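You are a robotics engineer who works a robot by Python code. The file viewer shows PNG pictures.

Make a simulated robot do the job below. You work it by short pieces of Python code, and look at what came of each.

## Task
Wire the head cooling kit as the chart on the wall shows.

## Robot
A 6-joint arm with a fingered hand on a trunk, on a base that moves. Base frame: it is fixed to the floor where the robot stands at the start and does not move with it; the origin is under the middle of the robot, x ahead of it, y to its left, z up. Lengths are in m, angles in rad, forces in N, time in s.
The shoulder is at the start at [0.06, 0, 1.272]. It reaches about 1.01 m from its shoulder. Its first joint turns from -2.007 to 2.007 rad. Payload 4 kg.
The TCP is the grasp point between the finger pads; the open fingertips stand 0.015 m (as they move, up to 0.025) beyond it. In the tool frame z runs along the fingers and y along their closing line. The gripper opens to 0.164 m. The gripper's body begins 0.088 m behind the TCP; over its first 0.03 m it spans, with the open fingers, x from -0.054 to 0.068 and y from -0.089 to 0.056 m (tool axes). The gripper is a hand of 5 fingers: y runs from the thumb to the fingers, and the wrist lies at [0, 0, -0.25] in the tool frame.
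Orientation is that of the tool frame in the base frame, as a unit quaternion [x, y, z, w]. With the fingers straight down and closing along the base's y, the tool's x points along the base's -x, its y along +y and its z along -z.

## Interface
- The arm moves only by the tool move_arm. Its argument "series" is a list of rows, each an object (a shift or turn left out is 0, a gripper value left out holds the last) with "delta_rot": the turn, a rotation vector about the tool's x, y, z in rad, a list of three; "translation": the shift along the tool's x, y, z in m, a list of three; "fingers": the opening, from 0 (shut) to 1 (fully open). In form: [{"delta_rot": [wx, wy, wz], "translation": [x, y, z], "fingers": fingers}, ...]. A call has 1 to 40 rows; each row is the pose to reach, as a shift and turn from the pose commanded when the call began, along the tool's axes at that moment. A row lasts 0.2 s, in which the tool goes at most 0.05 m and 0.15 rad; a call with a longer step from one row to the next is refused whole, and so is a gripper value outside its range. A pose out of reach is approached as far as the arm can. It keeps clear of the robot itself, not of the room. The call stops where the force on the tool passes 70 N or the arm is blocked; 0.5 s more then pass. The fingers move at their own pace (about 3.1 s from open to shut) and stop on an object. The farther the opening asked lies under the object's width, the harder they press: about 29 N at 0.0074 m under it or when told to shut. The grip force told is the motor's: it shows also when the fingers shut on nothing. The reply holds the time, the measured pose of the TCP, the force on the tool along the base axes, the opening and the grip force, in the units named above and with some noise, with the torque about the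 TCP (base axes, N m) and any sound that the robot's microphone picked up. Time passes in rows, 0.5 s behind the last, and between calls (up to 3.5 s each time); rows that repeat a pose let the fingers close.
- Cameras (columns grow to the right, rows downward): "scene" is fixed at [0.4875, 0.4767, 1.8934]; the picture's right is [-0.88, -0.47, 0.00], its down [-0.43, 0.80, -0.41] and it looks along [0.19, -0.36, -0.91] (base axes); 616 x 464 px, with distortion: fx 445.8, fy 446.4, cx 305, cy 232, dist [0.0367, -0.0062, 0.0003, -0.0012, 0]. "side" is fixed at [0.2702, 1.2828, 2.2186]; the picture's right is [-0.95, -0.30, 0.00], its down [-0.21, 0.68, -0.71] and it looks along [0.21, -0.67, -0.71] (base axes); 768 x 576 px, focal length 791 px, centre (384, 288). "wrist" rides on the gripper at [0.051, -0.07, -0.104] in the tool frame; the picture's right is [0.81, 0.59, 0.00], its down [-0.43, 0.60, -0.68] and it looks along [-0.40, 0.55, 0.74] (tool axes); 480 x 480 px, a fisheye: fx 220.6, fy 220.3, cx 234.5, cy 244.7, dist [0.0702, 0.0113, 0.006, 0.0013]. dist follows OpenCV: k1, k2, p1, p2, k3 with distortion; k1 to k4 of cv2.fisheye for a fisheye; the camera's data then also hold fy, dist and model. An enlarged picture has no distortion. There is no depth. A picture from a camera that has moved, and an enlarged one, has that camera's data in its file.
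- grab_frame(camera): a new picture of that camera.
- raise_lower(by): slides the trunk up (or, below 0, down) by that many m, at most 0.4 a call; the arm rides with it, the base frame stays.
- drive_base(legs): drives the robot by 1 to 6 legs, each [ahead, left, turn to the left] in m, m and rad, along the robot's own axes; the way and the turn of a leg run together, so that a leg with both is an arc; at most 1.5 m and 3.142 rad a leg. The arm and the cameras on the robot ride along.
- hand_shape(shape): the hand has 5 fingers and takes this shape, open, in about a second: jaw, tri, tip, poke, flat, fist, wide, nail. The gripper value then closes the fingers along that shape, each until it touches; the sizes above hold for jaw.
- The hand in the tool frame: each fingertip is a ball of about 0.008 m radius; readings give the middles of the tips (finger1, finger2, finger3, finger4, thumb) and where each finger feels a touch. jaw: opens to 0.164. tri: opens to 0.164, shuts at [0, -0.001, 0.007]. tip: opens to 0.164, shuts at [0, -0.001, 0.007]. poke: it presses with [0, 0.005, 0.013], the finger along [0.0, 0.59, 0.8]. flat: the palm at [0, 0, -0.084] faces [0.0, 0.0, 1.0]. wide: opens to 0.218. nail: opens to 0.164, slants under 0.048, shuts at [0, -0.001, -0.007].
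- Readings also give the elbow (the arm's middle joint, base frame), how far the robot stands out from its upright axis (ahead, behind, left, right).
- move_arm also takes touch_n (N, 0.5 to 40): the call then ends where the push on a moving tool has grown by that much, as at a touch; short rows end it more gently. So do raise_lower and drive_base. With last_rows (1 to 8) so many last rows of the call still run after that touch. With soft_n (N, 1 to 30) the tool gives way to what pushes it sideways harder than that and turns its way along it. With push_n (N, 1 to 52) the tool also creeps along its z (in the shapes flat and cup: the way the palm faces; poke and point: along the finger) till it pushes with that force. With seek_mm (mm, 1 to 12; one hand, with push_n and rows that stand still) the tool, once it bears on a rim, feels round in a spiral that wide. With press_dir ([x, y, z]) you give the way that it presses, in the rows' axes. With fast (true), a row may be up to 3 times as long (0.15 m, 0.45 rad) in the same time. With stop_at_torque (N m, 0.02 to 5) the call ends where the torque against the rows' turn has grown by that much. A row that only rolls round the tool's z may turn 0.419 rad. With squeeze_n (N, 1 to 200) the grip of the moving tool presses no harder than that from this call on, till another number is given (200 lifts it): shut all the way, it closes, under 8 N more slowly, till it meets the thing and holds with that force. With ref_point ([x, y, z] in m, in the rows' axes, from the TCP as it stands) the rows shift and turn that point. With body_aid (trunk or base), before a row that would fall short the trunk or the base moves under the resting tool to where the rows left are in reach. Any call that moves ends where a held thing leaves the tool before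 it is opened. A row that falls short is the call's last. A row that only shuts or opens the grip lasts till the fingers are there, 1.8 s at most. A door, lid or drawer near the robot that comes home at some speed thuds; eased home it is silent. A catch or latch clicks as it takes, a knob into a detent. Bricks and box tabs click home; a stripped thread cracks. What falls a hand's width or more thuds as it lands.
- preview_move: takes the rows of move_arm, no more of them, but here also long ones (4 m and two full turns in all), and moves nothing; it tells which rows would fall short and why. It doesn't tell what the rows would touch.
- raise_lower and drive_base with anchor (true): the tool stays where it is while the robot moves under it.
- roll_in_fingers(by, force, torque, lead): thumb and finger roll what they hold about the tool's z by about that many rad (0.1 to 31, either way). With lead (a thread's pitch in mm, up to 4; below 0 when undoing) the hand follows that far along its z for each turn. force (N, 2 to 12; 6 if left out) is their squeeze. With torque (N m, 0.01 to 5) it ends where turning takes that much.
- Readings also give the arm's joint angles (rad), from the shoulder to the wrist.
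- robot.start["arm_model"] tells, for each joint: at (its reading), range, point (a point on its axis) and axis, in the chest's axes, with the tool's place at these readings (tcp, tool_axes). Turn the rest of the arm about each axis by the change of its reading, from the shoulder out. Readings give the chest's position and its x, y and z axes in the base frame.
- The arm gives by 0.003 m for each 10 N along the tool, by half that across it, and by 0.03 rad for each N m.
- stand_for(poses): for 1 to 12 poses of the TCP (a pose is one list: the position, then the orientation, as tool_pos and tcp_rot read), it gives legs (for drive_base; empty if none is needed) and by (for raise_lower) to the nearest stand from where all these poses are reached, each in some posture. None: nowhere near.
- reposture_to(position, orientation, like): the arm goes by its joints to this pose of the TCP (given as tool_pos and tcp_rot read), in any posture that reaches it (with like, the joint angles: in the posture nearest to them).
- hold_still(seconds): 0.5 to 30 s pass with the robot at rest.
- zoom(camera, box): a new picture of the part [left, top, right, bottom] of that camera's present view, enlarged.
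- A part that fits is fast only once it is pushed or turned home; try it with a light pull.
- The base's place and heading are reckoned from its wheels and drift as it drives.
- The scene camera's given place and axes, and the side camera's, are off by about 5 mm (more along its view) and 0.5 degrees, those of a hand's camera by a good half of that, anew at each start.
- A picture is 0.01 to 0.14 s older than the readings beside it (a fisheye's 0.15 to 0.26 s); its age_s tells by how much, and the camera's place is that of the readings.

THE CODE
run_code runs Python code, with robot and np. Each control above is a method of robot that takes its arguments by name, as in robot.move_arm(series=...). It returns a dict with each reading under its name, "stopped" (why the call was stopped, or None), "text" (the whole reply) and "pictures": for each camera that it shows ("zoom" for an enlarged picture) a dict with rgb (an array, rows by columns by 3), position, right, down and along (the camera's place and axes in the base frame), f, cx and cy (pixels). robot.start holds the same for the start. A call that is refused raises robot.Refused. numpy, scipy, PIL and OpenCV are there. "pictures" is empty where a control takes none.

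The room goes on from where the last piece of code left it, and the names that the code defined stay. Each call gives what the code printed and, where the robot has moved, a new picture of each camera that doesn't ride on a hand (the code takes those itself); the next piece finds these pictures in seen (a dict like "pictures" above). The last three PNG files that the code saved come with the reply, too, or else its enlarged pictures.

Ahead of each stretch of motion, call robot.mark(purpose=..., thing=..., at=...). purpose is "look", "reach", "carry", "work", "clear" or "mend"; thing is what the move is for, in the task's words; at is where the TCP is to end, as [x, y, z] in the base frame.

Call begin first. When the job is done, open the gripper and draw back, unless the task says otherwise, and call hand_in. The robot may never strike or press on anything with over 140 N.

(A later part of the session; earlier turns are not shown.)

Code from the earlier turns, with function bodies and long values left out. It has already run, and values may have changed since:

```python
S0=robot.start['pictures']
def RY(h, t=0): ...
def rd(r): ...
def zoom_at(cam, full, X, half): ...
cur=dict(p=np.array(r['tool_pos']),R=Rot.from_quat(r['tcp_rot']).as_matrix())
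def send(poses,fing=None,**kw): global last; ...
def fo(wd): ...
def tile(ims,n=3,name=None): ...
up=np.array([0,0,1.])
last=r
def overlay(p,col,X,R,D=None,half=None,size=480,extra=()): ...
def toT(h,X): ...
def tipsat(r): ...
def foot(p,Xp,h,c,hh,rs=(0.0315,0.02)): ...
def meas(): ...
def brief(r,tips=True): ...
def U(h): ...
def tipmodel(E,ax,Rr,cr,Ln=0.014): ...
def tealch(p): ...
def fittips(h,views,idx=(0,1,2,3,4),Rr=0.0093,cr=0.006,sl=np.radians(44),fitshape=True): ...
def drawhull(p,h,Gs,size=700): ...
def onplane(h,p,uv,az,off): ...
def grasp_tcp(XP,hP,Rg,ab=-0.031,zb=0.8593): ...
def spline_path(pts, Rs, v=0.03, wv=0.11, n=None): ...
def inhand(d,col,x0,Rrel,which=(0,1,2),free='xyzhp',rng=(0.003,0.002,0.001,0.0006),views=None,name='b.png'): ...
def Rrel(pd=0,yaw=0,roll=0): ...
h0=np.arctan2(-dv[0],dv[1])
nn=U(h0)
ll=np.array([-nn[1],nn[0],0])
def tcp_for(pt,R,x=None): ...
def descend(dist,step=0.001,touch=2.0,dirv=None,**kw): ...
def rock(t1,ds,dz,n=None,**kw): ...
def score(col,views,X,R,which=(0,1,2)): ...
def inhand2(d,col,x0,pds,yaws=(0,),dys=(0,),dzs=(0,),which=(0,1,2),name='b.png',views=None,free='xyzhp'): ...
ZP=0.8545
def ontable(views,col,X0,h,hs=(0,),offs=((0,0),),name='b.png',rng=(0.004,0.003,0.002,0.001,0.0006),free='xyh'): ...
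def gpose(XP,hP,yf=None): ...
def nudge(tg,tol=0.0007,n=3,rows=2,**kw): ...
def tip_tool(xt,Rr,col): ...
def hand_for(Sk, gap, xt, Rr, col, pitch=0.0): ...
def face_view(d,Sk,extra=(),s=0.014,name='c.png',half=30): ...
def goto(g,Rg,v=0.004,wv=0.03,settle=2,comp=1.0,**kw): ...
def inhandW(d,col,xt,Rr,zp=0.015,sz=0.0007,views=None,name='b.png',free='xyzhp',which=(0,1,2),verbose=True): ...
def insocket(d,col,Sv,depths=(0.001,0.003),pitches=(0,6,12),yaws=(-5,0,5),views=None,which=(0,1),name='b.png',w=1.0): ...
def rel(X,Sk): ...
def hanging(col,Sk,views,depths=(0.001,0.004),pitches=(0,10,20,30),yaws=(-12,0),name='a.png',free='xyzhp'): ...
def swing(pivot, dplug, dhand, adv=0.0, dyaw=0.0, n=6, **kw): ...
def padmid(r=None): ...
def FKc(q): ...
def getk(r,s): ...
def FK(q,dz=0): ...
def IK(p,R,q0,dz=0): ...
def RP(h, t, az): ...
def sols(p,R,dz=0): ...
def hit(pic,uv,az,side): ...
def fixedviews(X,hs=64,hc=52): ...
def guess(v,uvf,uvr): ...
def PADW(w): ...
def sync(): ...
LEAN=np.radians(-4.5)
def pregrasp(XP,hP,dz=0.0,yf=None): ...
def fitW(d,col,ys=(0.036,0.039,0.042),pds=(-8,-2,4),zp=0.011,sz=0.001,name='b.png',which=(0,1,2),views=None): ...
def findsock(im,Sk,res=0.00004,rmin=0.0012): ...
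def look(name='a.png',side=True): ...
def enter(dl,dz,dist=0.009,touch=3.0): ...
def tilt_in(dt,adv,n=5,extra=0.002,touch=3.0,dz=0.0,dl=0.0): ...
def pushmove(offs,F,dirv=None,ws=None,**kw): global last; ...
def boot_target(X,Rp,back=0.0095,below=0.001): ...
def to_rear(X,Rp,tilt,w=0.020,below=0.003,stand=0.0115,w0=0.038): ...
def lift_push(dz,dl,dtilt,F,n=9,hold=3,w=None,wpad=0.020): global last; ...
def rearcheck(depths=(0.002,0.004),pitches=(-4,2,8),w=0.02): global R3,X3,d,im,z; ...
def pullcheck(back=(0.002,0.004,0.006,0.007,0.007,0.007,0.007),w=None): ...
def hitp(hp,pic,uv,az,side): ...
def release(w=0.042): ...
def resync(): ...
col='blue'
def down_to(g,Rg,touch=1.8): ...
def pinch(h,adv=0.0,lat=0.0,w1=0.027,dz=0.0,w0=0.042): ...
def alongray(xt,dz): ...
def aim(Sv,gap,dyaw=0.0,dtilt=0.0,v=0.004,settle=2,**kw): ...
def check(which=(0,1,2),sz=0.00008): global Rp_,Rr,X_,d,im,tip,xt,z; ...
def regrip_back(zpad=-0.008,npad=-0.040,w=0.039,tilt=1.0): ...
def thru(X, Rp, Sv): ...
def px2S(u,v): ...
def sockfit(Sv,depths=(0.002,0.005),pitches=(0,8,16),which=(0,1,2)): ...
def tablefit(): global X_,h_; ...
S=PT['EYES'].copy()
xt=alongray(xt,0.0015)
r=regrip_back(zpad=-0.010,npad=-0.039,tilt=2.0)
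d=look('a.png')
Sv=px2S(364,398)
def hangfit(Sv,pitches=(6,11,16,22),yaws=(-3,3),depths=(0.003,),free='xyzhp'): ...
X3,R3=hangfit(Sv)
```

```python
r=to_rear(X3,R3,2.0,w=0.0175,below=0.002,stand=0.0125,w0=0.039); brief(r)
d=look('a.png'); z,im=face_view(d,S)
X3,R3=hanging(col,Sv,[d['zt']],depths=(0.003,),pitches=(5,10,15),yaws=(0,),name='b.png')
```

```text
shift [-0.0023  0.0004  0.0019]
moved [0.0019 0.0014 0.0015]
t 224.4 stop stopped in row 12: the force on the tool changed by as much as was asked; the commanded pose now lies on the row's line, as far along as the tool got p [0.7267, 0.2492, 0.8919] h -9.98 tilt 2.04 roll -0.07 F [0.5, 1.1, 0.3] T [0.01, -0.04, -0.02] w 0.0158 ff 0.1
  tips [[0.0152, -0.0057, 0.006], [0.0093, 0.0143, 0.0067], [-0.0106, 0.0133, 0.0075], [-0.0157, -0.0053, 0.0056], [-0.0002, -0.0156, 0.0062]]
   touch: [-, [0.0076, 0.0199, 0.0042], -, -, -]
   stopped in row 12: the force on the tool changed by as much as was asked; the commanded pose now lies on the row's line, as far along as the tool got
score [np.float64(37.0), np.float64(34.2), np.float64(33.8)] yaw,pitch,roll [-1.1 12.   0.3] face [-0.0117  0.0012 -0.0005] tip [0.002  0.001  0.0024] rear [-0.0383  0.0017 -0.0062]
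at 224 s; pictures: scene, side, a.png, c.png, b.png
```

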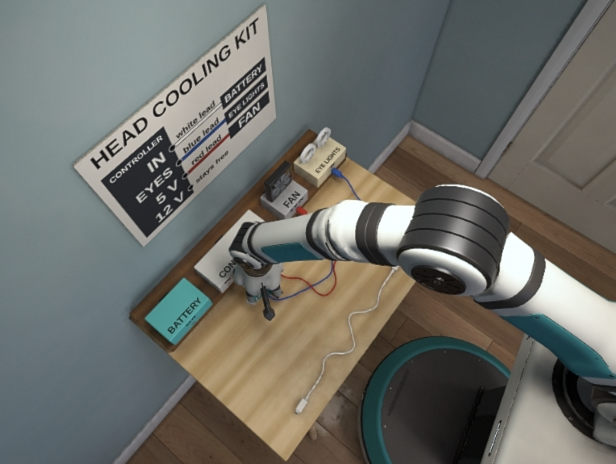

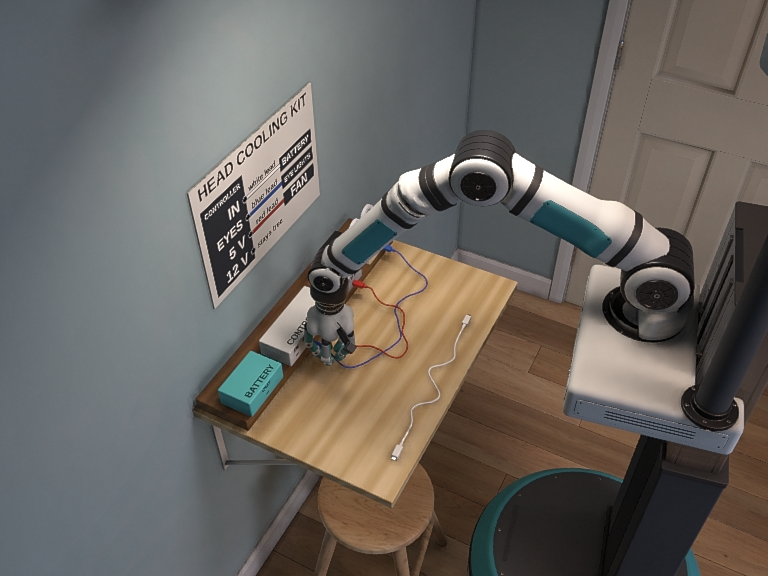

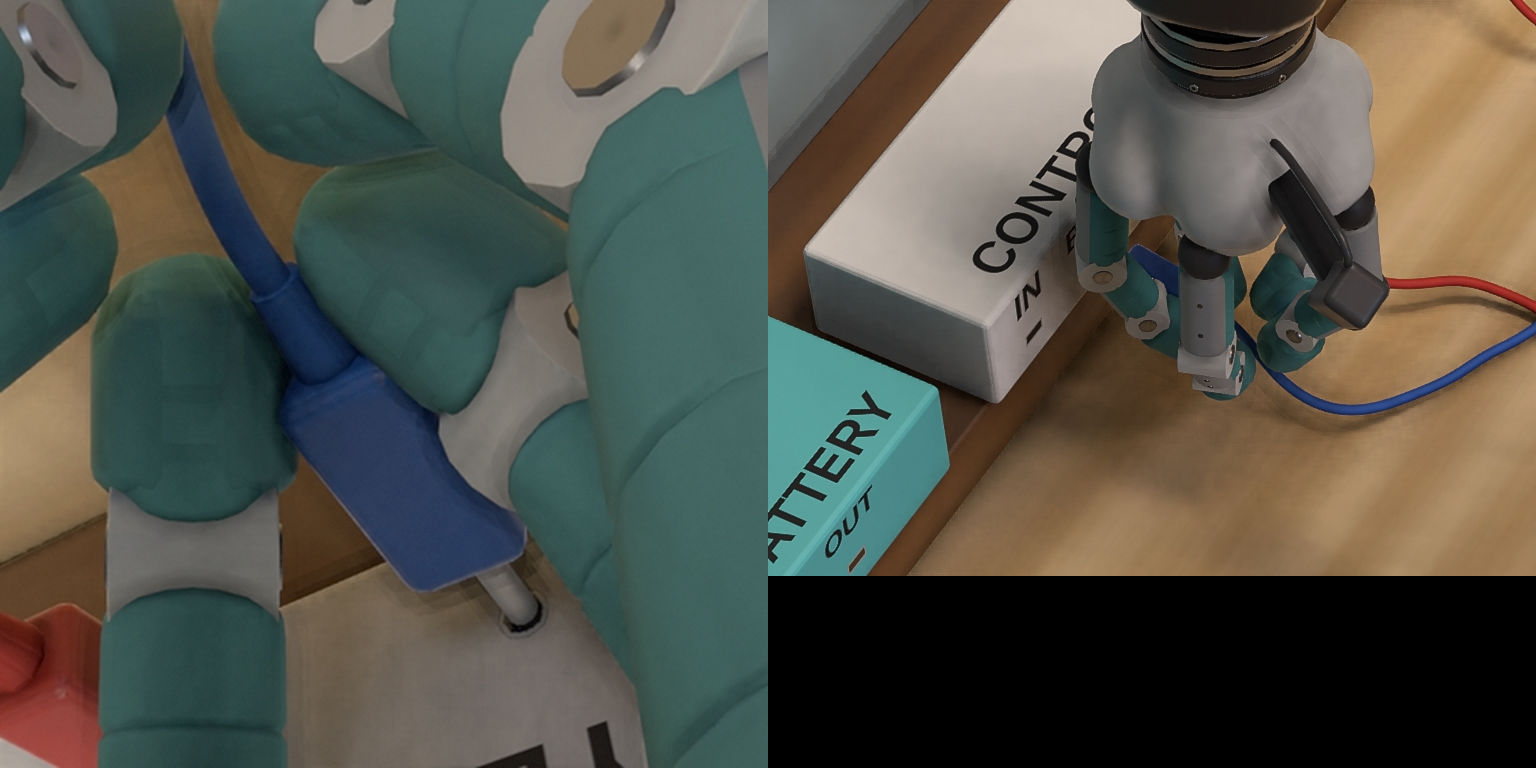

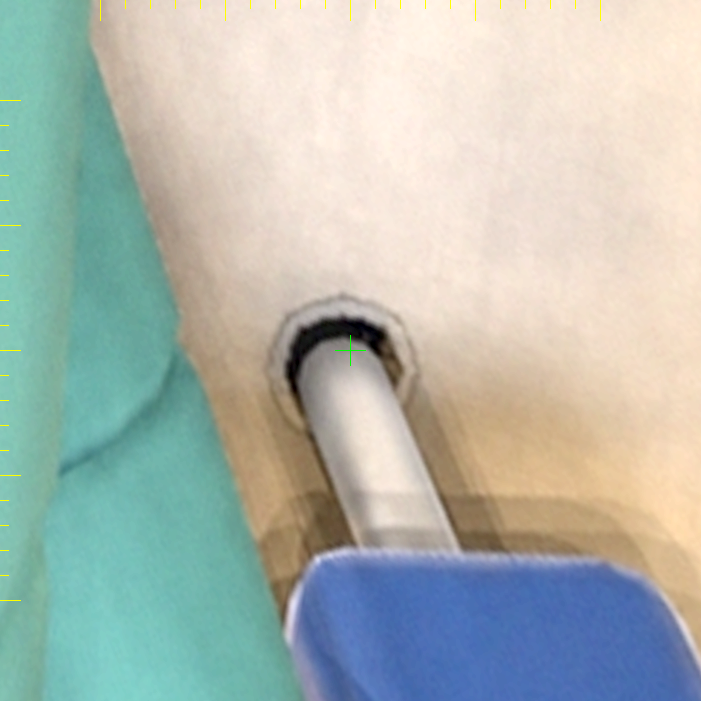

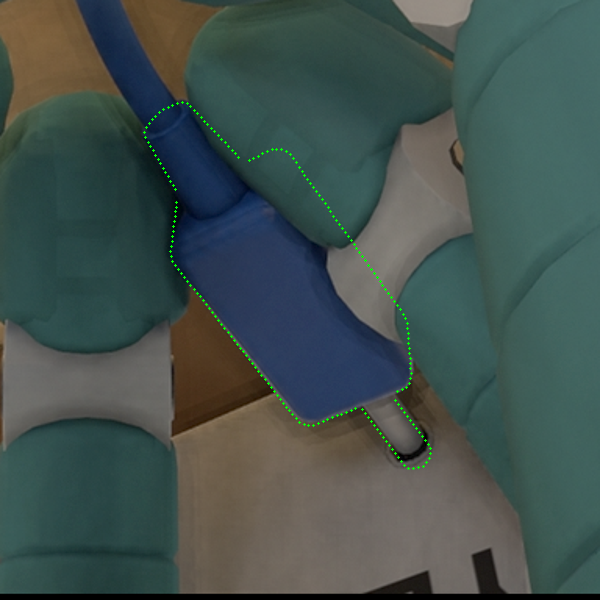

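```python
robot.mark(purpose='work',thing='blue plug into the controller EYES socket',at=[float(v) for v in meas()[0]+up*0.01+nn*0.003])
r=lift_push(0.0102,0.0,np.radians(7),4.0,n=8,hold=3,wpad=0.0175); brief(r)
d=look('a.png'); z,im=face_view(d,S); print('pads',rel(padmid(),S),rel(d['rd']['p']+d['rd']['R']@PADW(0.0175),S))
X3,R3=hanging(col,S-up*0.001,[d['zt'],d['zs']],depths=(0.003,0.006),pitches=(-3,2,7),yaws=(0,),name='b.png')
```

```text
t 227.1 stop None p [0.7286, 0.2487, 0.9012] h -10.26 tilt 8.96 roll -0.01 F [-4.6, 1.6, 1.0] T [-0.02, 0.06, 0.0] w 0.0177 ff 0.1
  tips [[0.0152, -0.0057, 0.006], [0.0093, 0.0131, 0.007], [-0.0101, 0.0138, 0.0078], [-0.0157, -0.0053, 0.0056], [0.0, -0.0177, 0.0065]]
   mean force: [-3.78, 1.19, -0.5]
   touch: [-, [0.008, 0.0194, 0.006], [-0.0068, 0.0187, 0.005], -, -]
pads [-0.0429 -0.0003  0.0004] [-0.0432 -0.0008  0.0004]
score [np.float64(34.9), np.float64(33.7), np.float64(33.5)] yaw,pitch,roll [ 3.1  4.1 -0.6] face [-0.0061 -0.0022 -0.0015] tip [ 0.0078 -0.0014 -0.0005] rear [-0.0332 -0.0037 -0.0034]
at 227 s; pictures: scene, side, a.png, c.png, b.png
```

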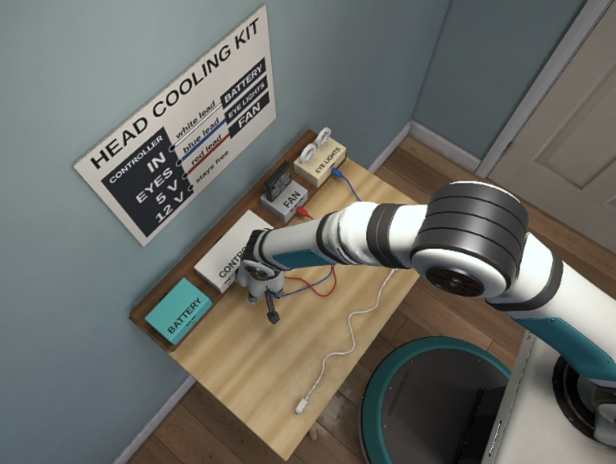

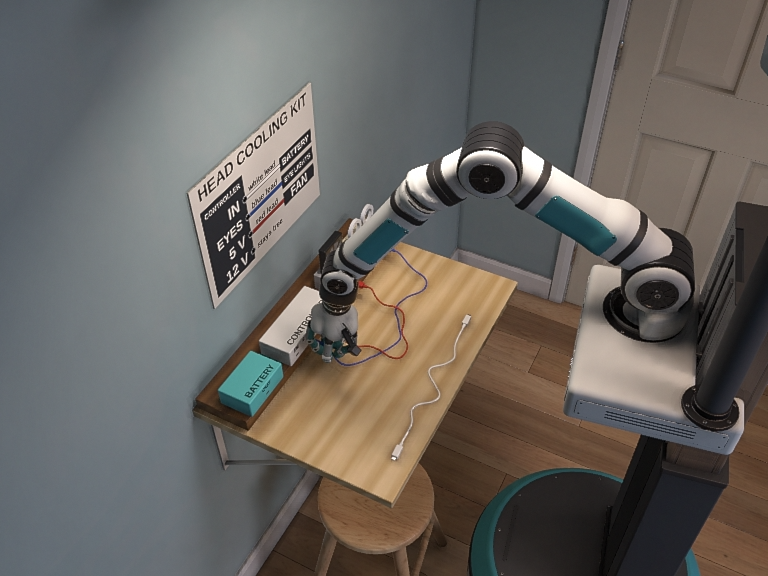

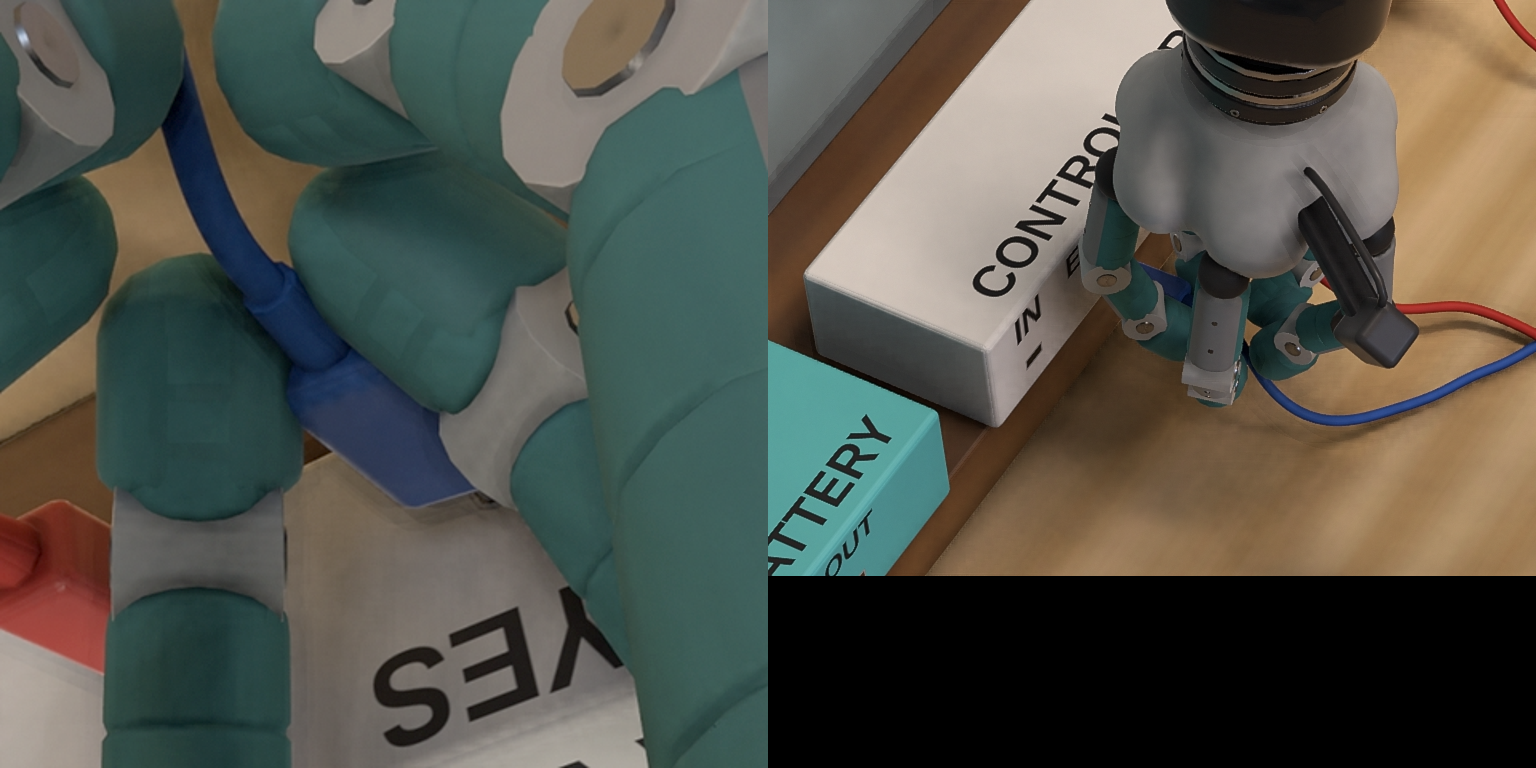

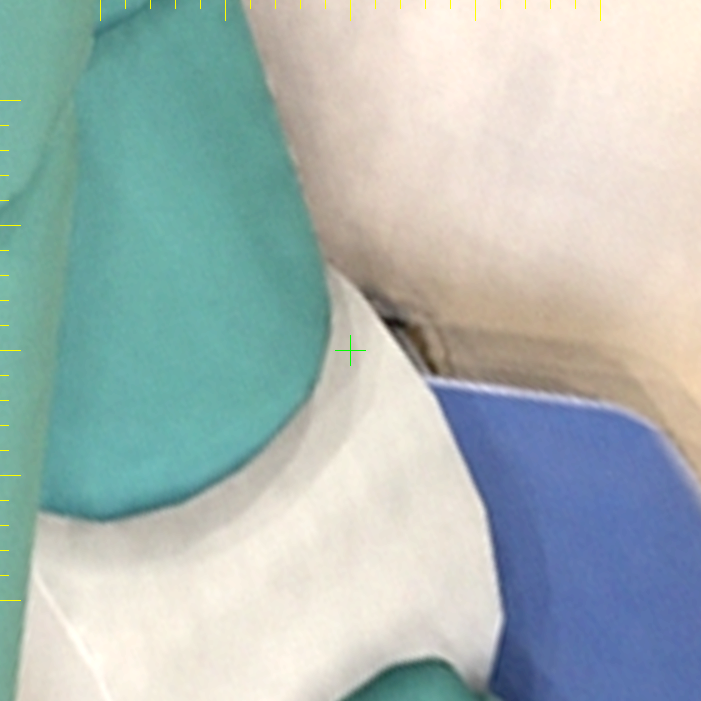

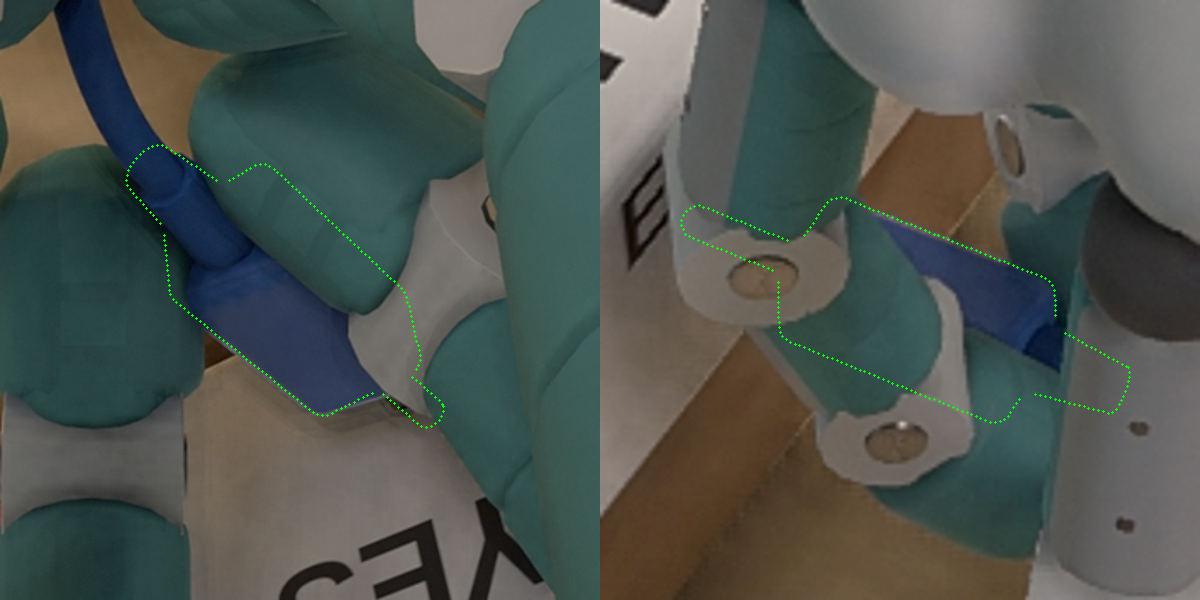

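```python
robot.mark(purpose='work',thing='blue plug into the controller EYES socket',at=[float(v) for v in meas()[0]+nn*0.01])
o=up*0.0005+ll*0.0003
r=pushmove([o]*12,14); brief(r)
d=look('a.png'); z,im=face_view(d,S); print('pads',rel(padmid(),S))
```

```text
t 230.0 stop None p [0.7387, 0.2474, 0.8995] h -10.17 tilt 8.71 roll 0.04 F [-11.3, 1.8, -1.7] T [0.01, 0.04, 0.03] w 0.0163 ff 0.0
  tips [[0.0152, -0.0057, 0.006], [0.0093, 0.0131, 0.007], [-0.0101, 0.0138, 0.0078], [-0.0157, -0.0053, 0.0056], [-0.0002, -0.0163, 0.0071]]
   mean force: [-9.25, 2.31, -1.12]
   touch: [-, [0.008, 0.0194, 0.006], [-0.0054, 0.0185, 0.0052], -, -]
   heard: snap
pads [-0.0327  0.0002 -0.0013]
at 230 s; pictures: scene, side, a.png, c.png
```

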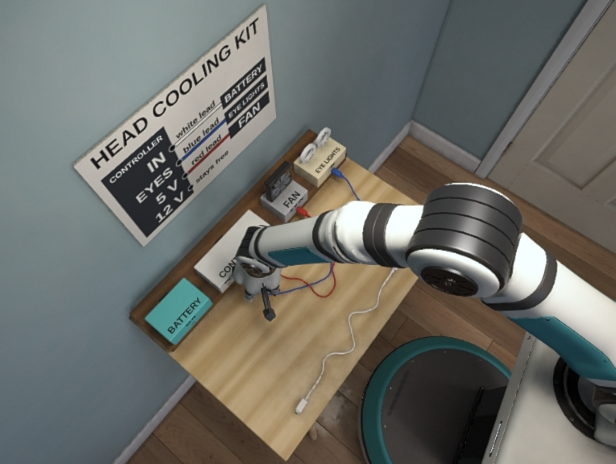

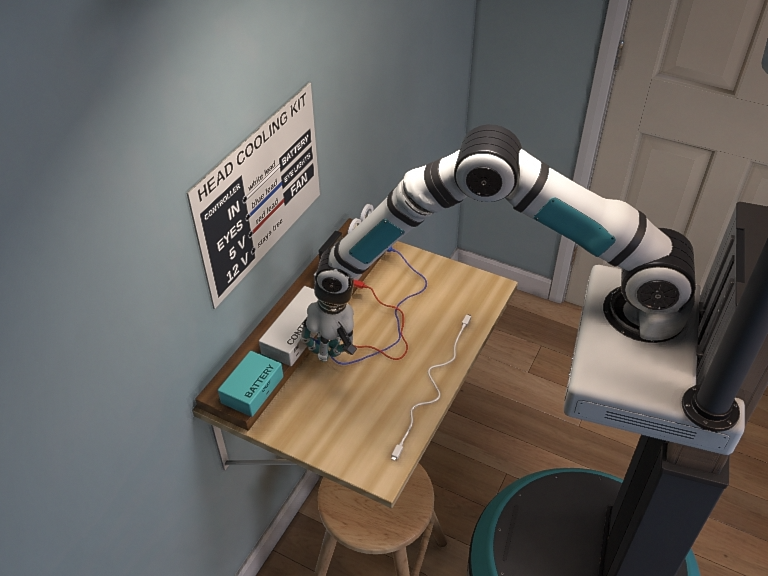

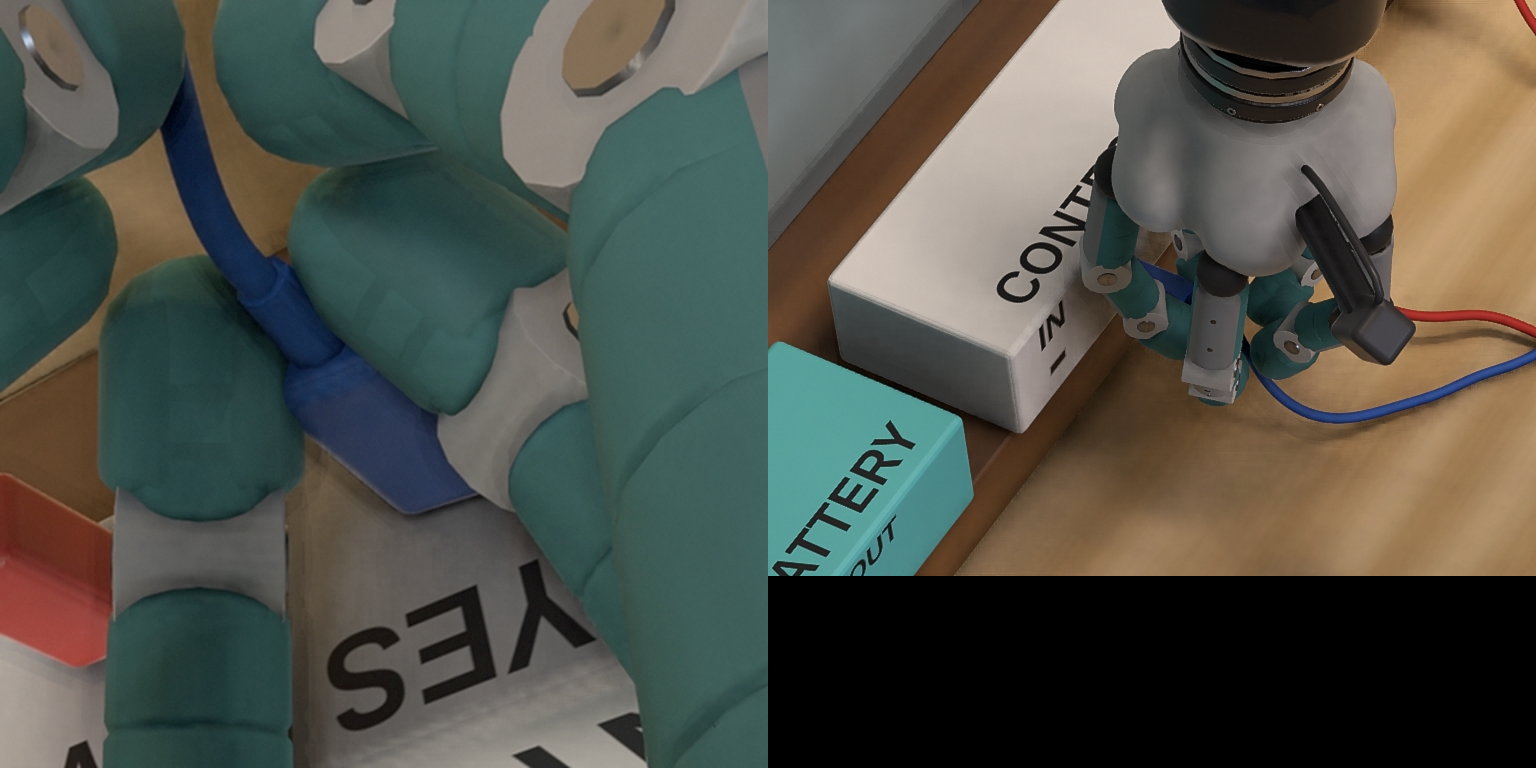

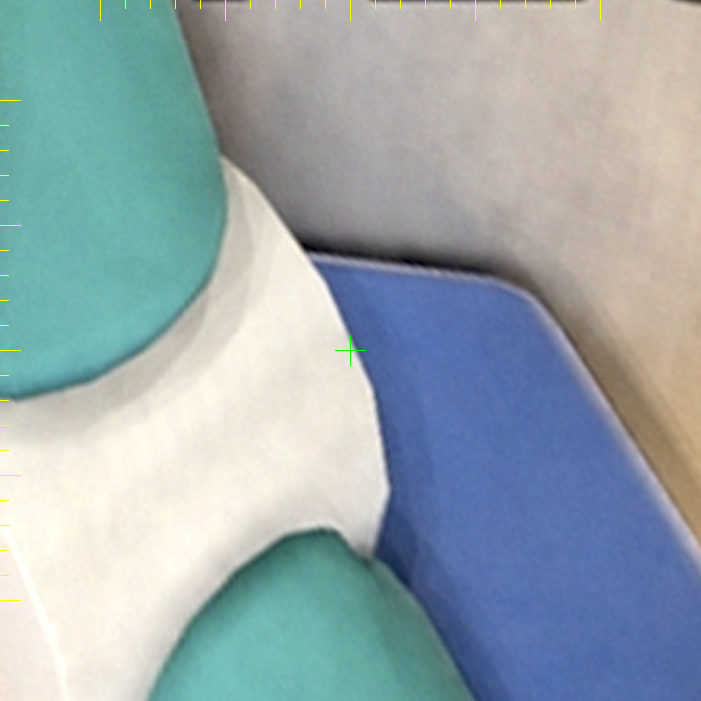

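```python
d=look('a.png'); brief(last); print(rel(padmid(),S))
```

```text
t 230.0 stop None p [0.7387, 0.2474, 0.8995] h -10.17 tilt 8.71 roll 0.04 F [-11.3, 1.8, -1.7] T [0.01, 0.04, 0.03] w 0.0163 ff 0.0
  tips [[0.0152, -0.0057, 0.006], [0.0093, 0.0131, 0.007], [-0.0101, 0.0138, 0.0078], [-0.0157, -0.0053, 0.0056], [-0.0002, -0.0163, 0.0071]]
   mean force: [-9.25, 2.31, -1.12]
   touch: [-, [0.008, 0.0194, 0.006], [-0.0054, 0.0185, 0.0052], -, -]
   heard: snap
[-0.0327  0.0002 -0.0013]
at 230 s; pictures: a.png
```

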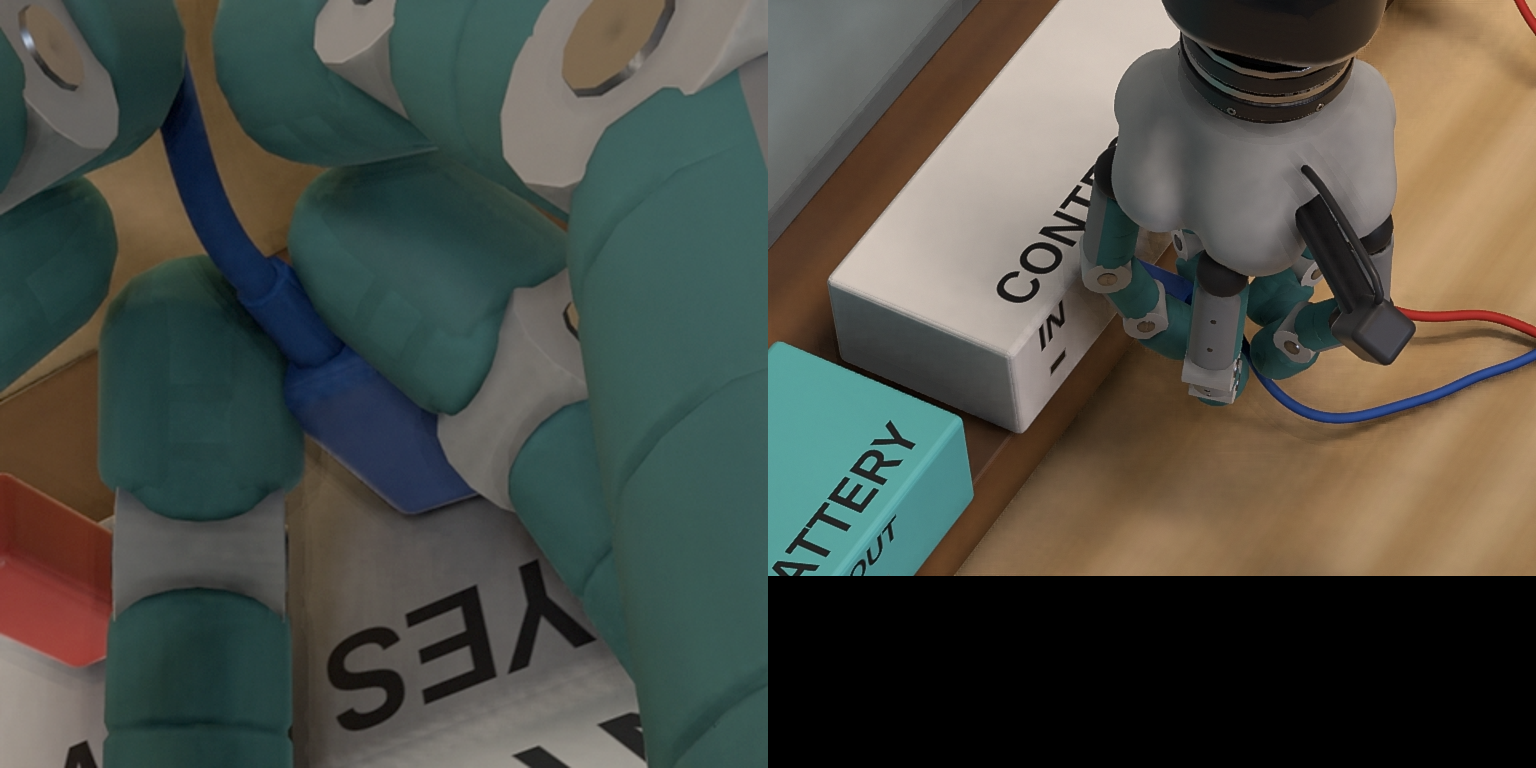

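```python
robot.mark(purpose='work',thing='blue plug in controller EYES socket (light pull)',at=[float(v) for v in cur['p']-nn*0.009])
r=pullcheck(back=(0.003,0.006,0.008,0.009,0.009,0.009,0.009),w=0.013)
d=look('a.png')
```

```text
t 231.8 stop None p [0.7351, 0.2482, 0.9026] h -10.26 tilt 9.12 roll 0.0 F [1.3, -0.6, 0.3] T [-0.01, -0.01, 0.0] w 0.0128 ff 0.1
  tips [[0.0142, -0.0036, 0.0068], [0.0086, 0.0137, 0.0073], [-0.0091, 0.012, 0.0071], [-0.0137, -0.0048, 0.0068], [-0.0004, -0.0142, 0.0066]]
   mean force: [0.47, -0.49, 0.07]
   touch: [-, [0.0033, 0.0151, 0.0057], [-0.0033, 0.0155, 0.0052], -, -]
pad [-0.037   0.0005  0.002 ]
at 232 s; pictures: scene, side, a.png
```

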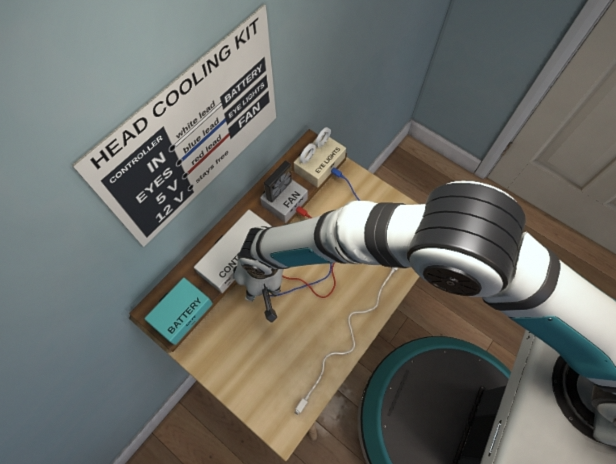

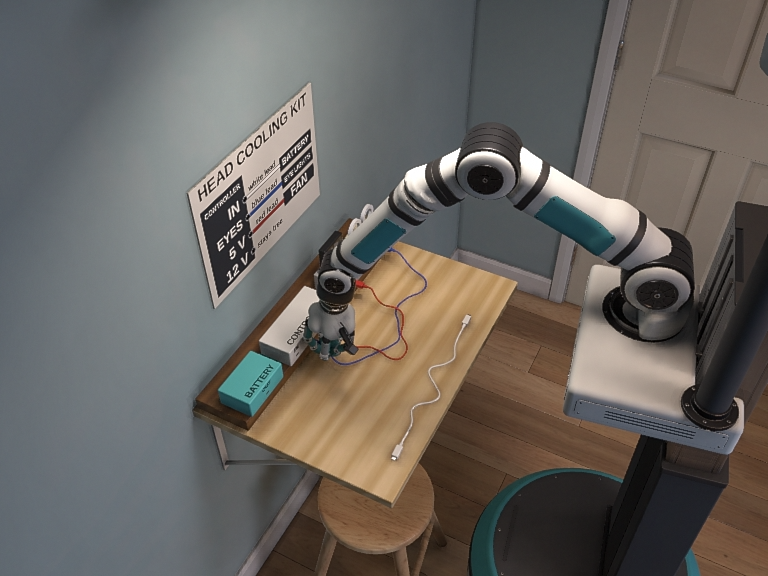

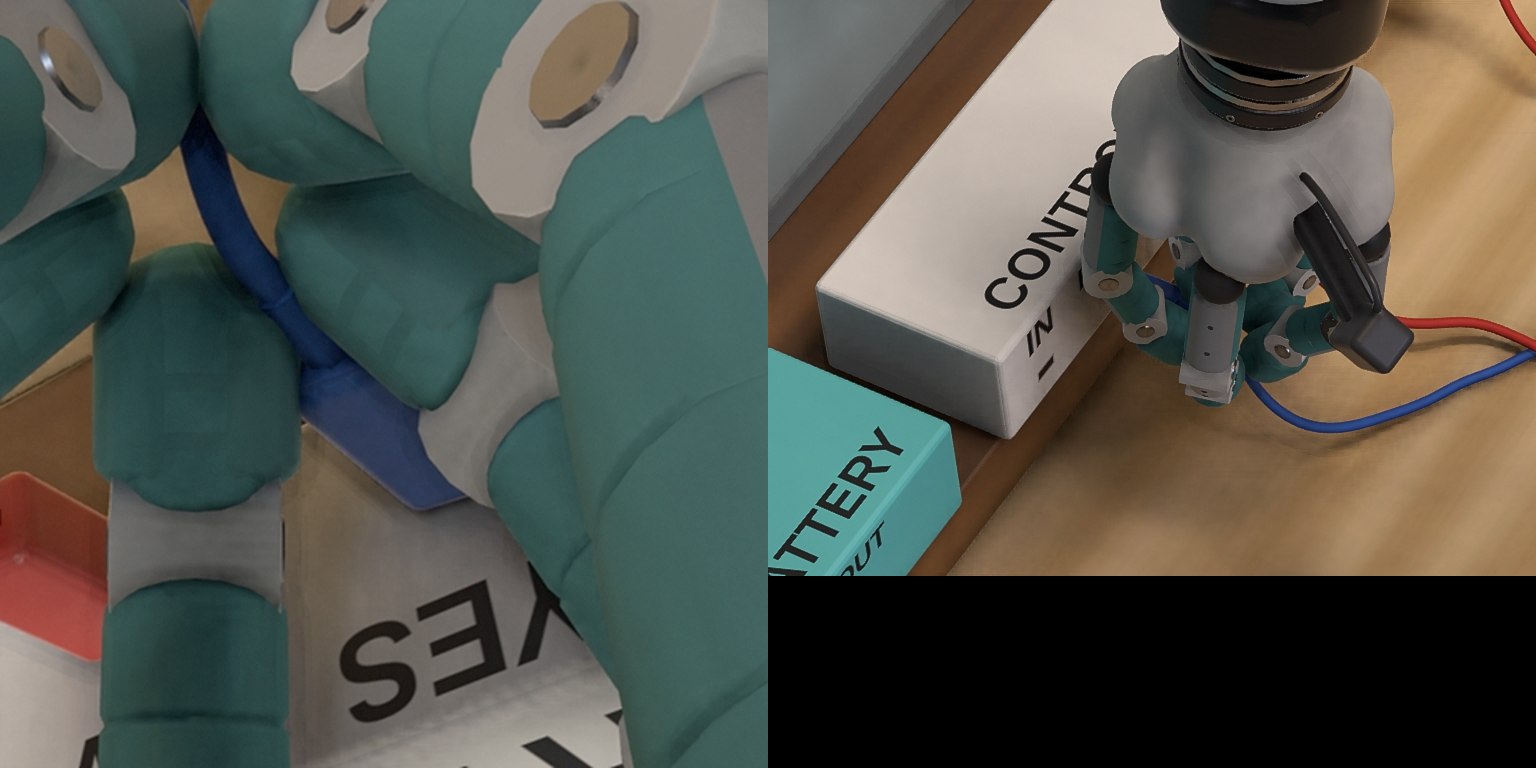

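```python
r=pullcheck(back=(0.001,0.002,0.003,0.003,0.003,0.003))
d=look('a.png')
```

```text
t 233.5 stop None p [0.7329, 0.2496, 0.9013] h -10.26 tilt 9.19 roll 0.09 F [3.0, -0.7, -0.9] T [0.02, 0.02, 0.02] w 0.012 ff 0.1
  tips [[0.0142, -0.0036, 0.0068], [0.0096, 0.0125, 0.007], [-0.0088, 0.0128, 0.0063], [-0.0137, -0.0048, 0.0068], [-0.0004, -0.0142, 0.0066]]
   mean force: [3.3, -0.78, -0.46]
   touch: [-, [0.0028, 0.0144, 0.0057], [-0.0023, 0.0141, 0.006], -, -]
pad [-0.0397  0.0021  0.0012]
at 233 s; pictures: scene, side, a.png
```

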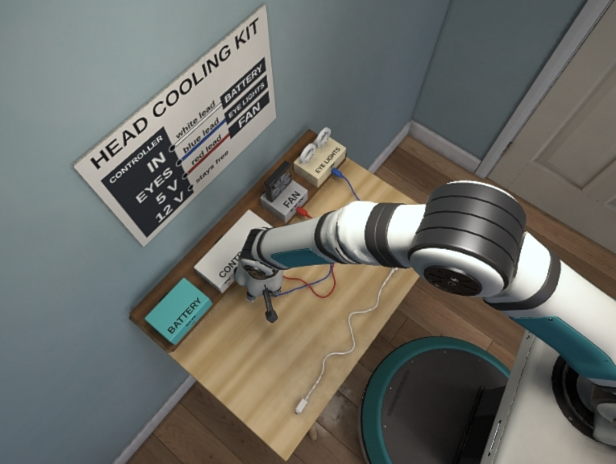

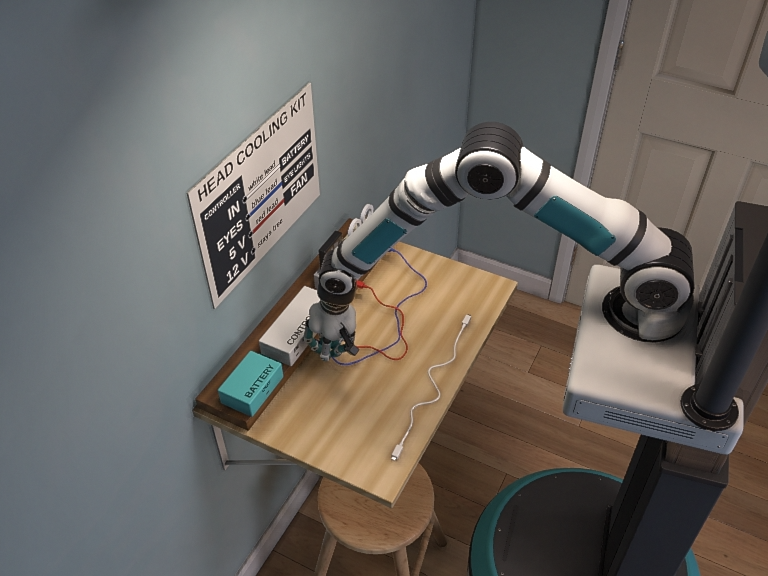

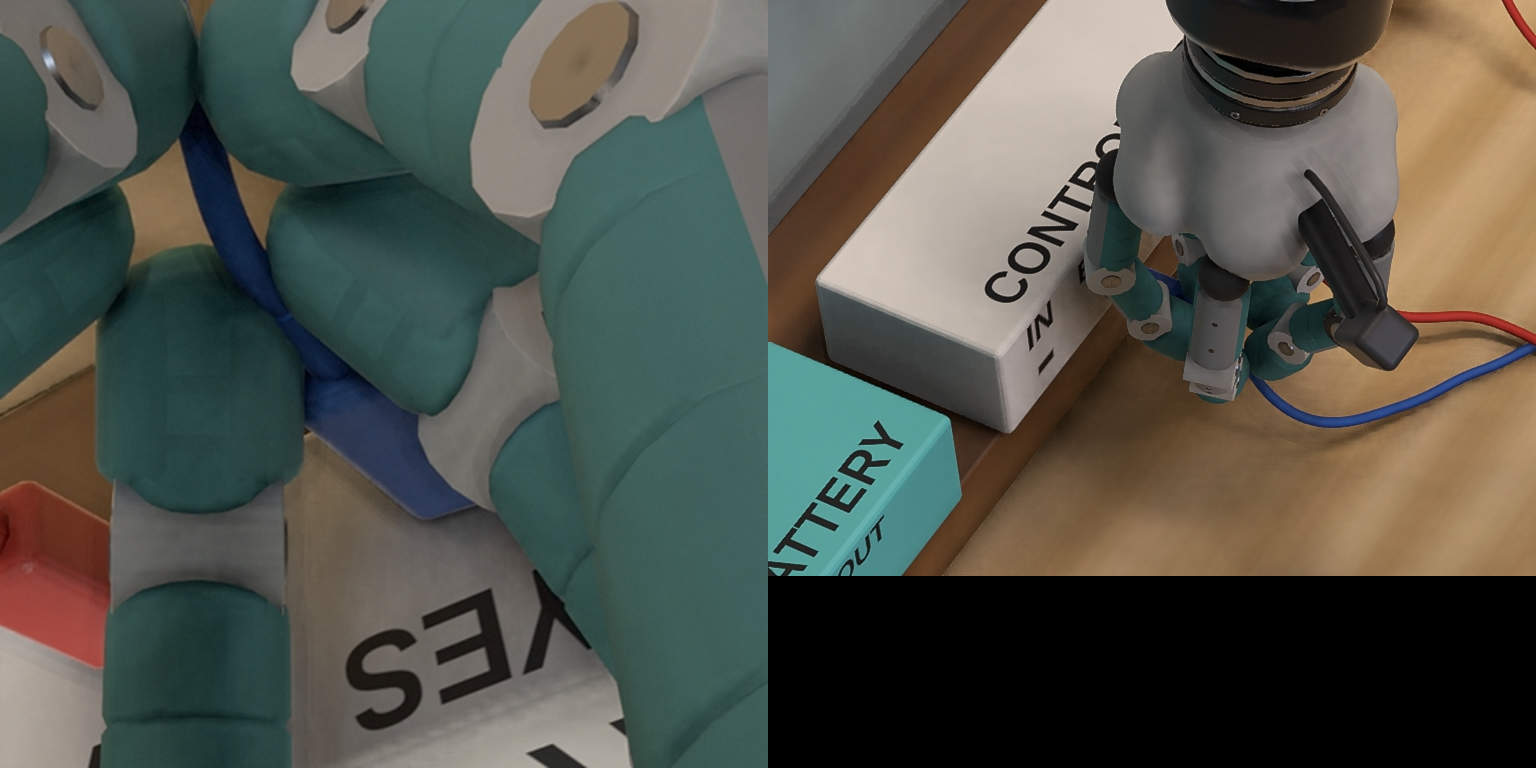

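```python
col='white'
hR=np.radians(-98); XR0=np.array([0.4731,0.0648,ZP])+U(hR)*0.0375
hL=np.radians(83); XL0=np.array([0.5187,0.408,ZP])+U(hL)*0.0375
vR=[zoom_at('side',S0['side'],XR0-U(hR)*0.012,48)]
XP,hP=ontable(vR,'white',XR0,hR,hs=(-6,0,6),offs=((0,0),(0.003,0),(-0.003,0),(0,0.003),(0,-0.003)),name='a.png')
vL=fixedviews(XL0-U(hL)*0.012,48,40)
XL,hL_=ontable(vL,'white',XL0,hL,hs=(-6,0,6),offs=((0,0),(0.003,0),(-0.003,0),(0,0.003),(0,-0.003)),name='b.png')
tile([vR[0]['rgb'],vL[0]['rgb']],2,'c.png')
```

```text
on table [0.468  0.0292 0.8545] -97.4 score 37.4
on table [0.5238 0.4456 0.8545] 82.4 score 93.5
at 233 s; pictures: a.png, b.png, c.png
```

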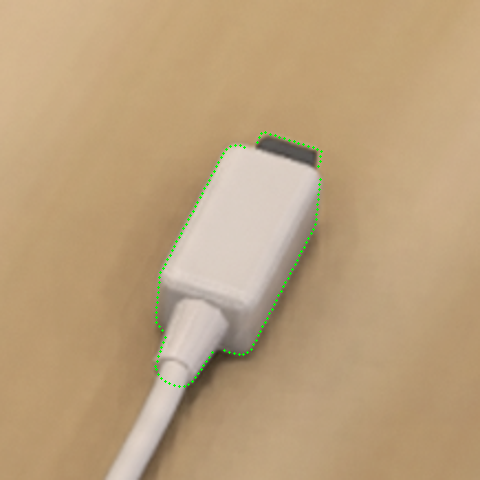

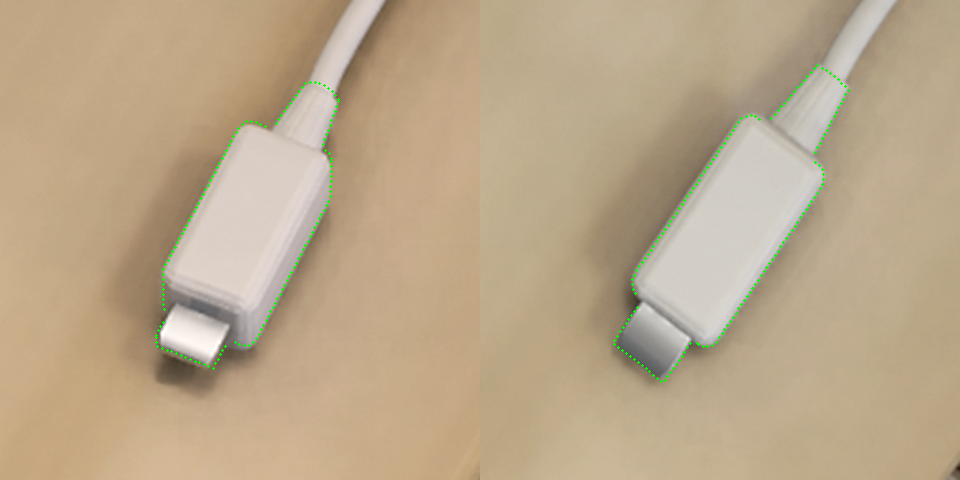

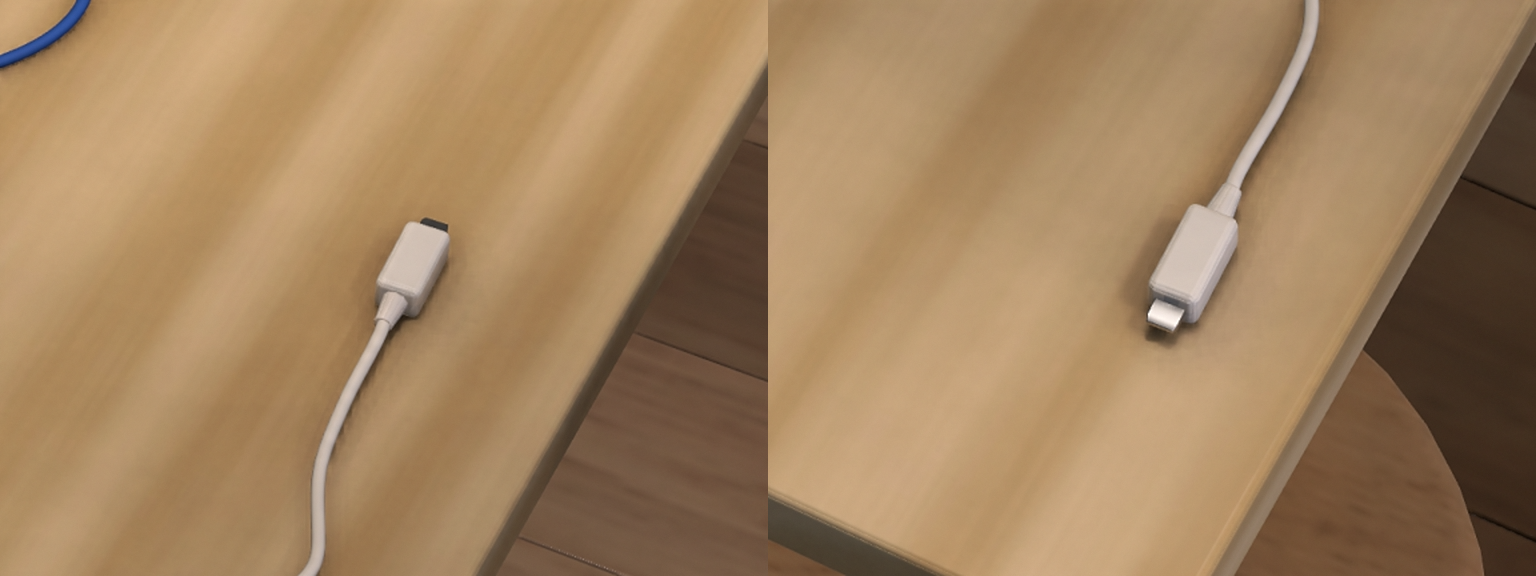

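```python
robot.mark(purpose='clear',thing='blue plug in controller EYES socket',at=[float(v) for v in meas()[0]-nn*0.022+up*0.036])
c0=cur['p'].copy(); R0=cur['R'].copy()
ps=[(c0+nn*0.001,R0),(c0-nn*0.003,R0),(c0-nn*0.008,R0),(c0-nn*0.012+up*0.006,R0),(c0-nn*0.016+up*0.020,R0),(c0-nn*0.019+up*0.036,R0)]
r=send(ps,fing=[fo(x) for x in (0.024,0.034,0.042,0.042,0.042,0.042)]); brief(r,False)
g,Rg=pregrasp(XP,hP,dz=0.018)
robot.mark(purpose='reach',thing='white lead, right plug',at=[float(v) for v in g])
p0=cur['p'].copy()
m1=p0+(g-p0)*0.3; m1[2]=0.96; m2=p0+(g-p0)*0.85; m2[2]=0.925
ps=spline_path([m1,m2,g],[RY(h0+(hP-h0)*0.3,np.radians(4)),RY(h0+(hP-h0)*0.9,LEAN),Rg]); ps+=[ps[-1]]
print(len(ps))
r=send(ps,fing=fo(0.042)); brief(r,False)
d=look('a.png')
XP,hP=ontable([d['zt']],col,XP,hP,hs=(-3,3),offs=((0,0),(0.003,0),(-0.003,0),(0,0.003),(0,-0.003)),name='b.png')
print(toT(d,XP))
```

```text
t 235.2 stop None p [0.7131, 0.2512, 0.9388] h -10.27 tilt 9.11 roll 0.17 F [-0.3, 0.0, -0.6] T [0.02, -0.03, -0.02] w 0.0428 ff 0.0
16
t 239.2 stop None p [0.4784, 0.0728, 0.8839] h -97.33 tilt -4.73 roll 0.27 F [0.8, 0.0, -0.4] T [0.0, 0.0, 0.02] w 0.0428 ff 0.0
on table [0.4697 0.0311 0.8545] -97.8 score 54.9
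[-0.0039  0.047   0.0252]
at 239 s; pictures: scene, side, a.png, b.png
```

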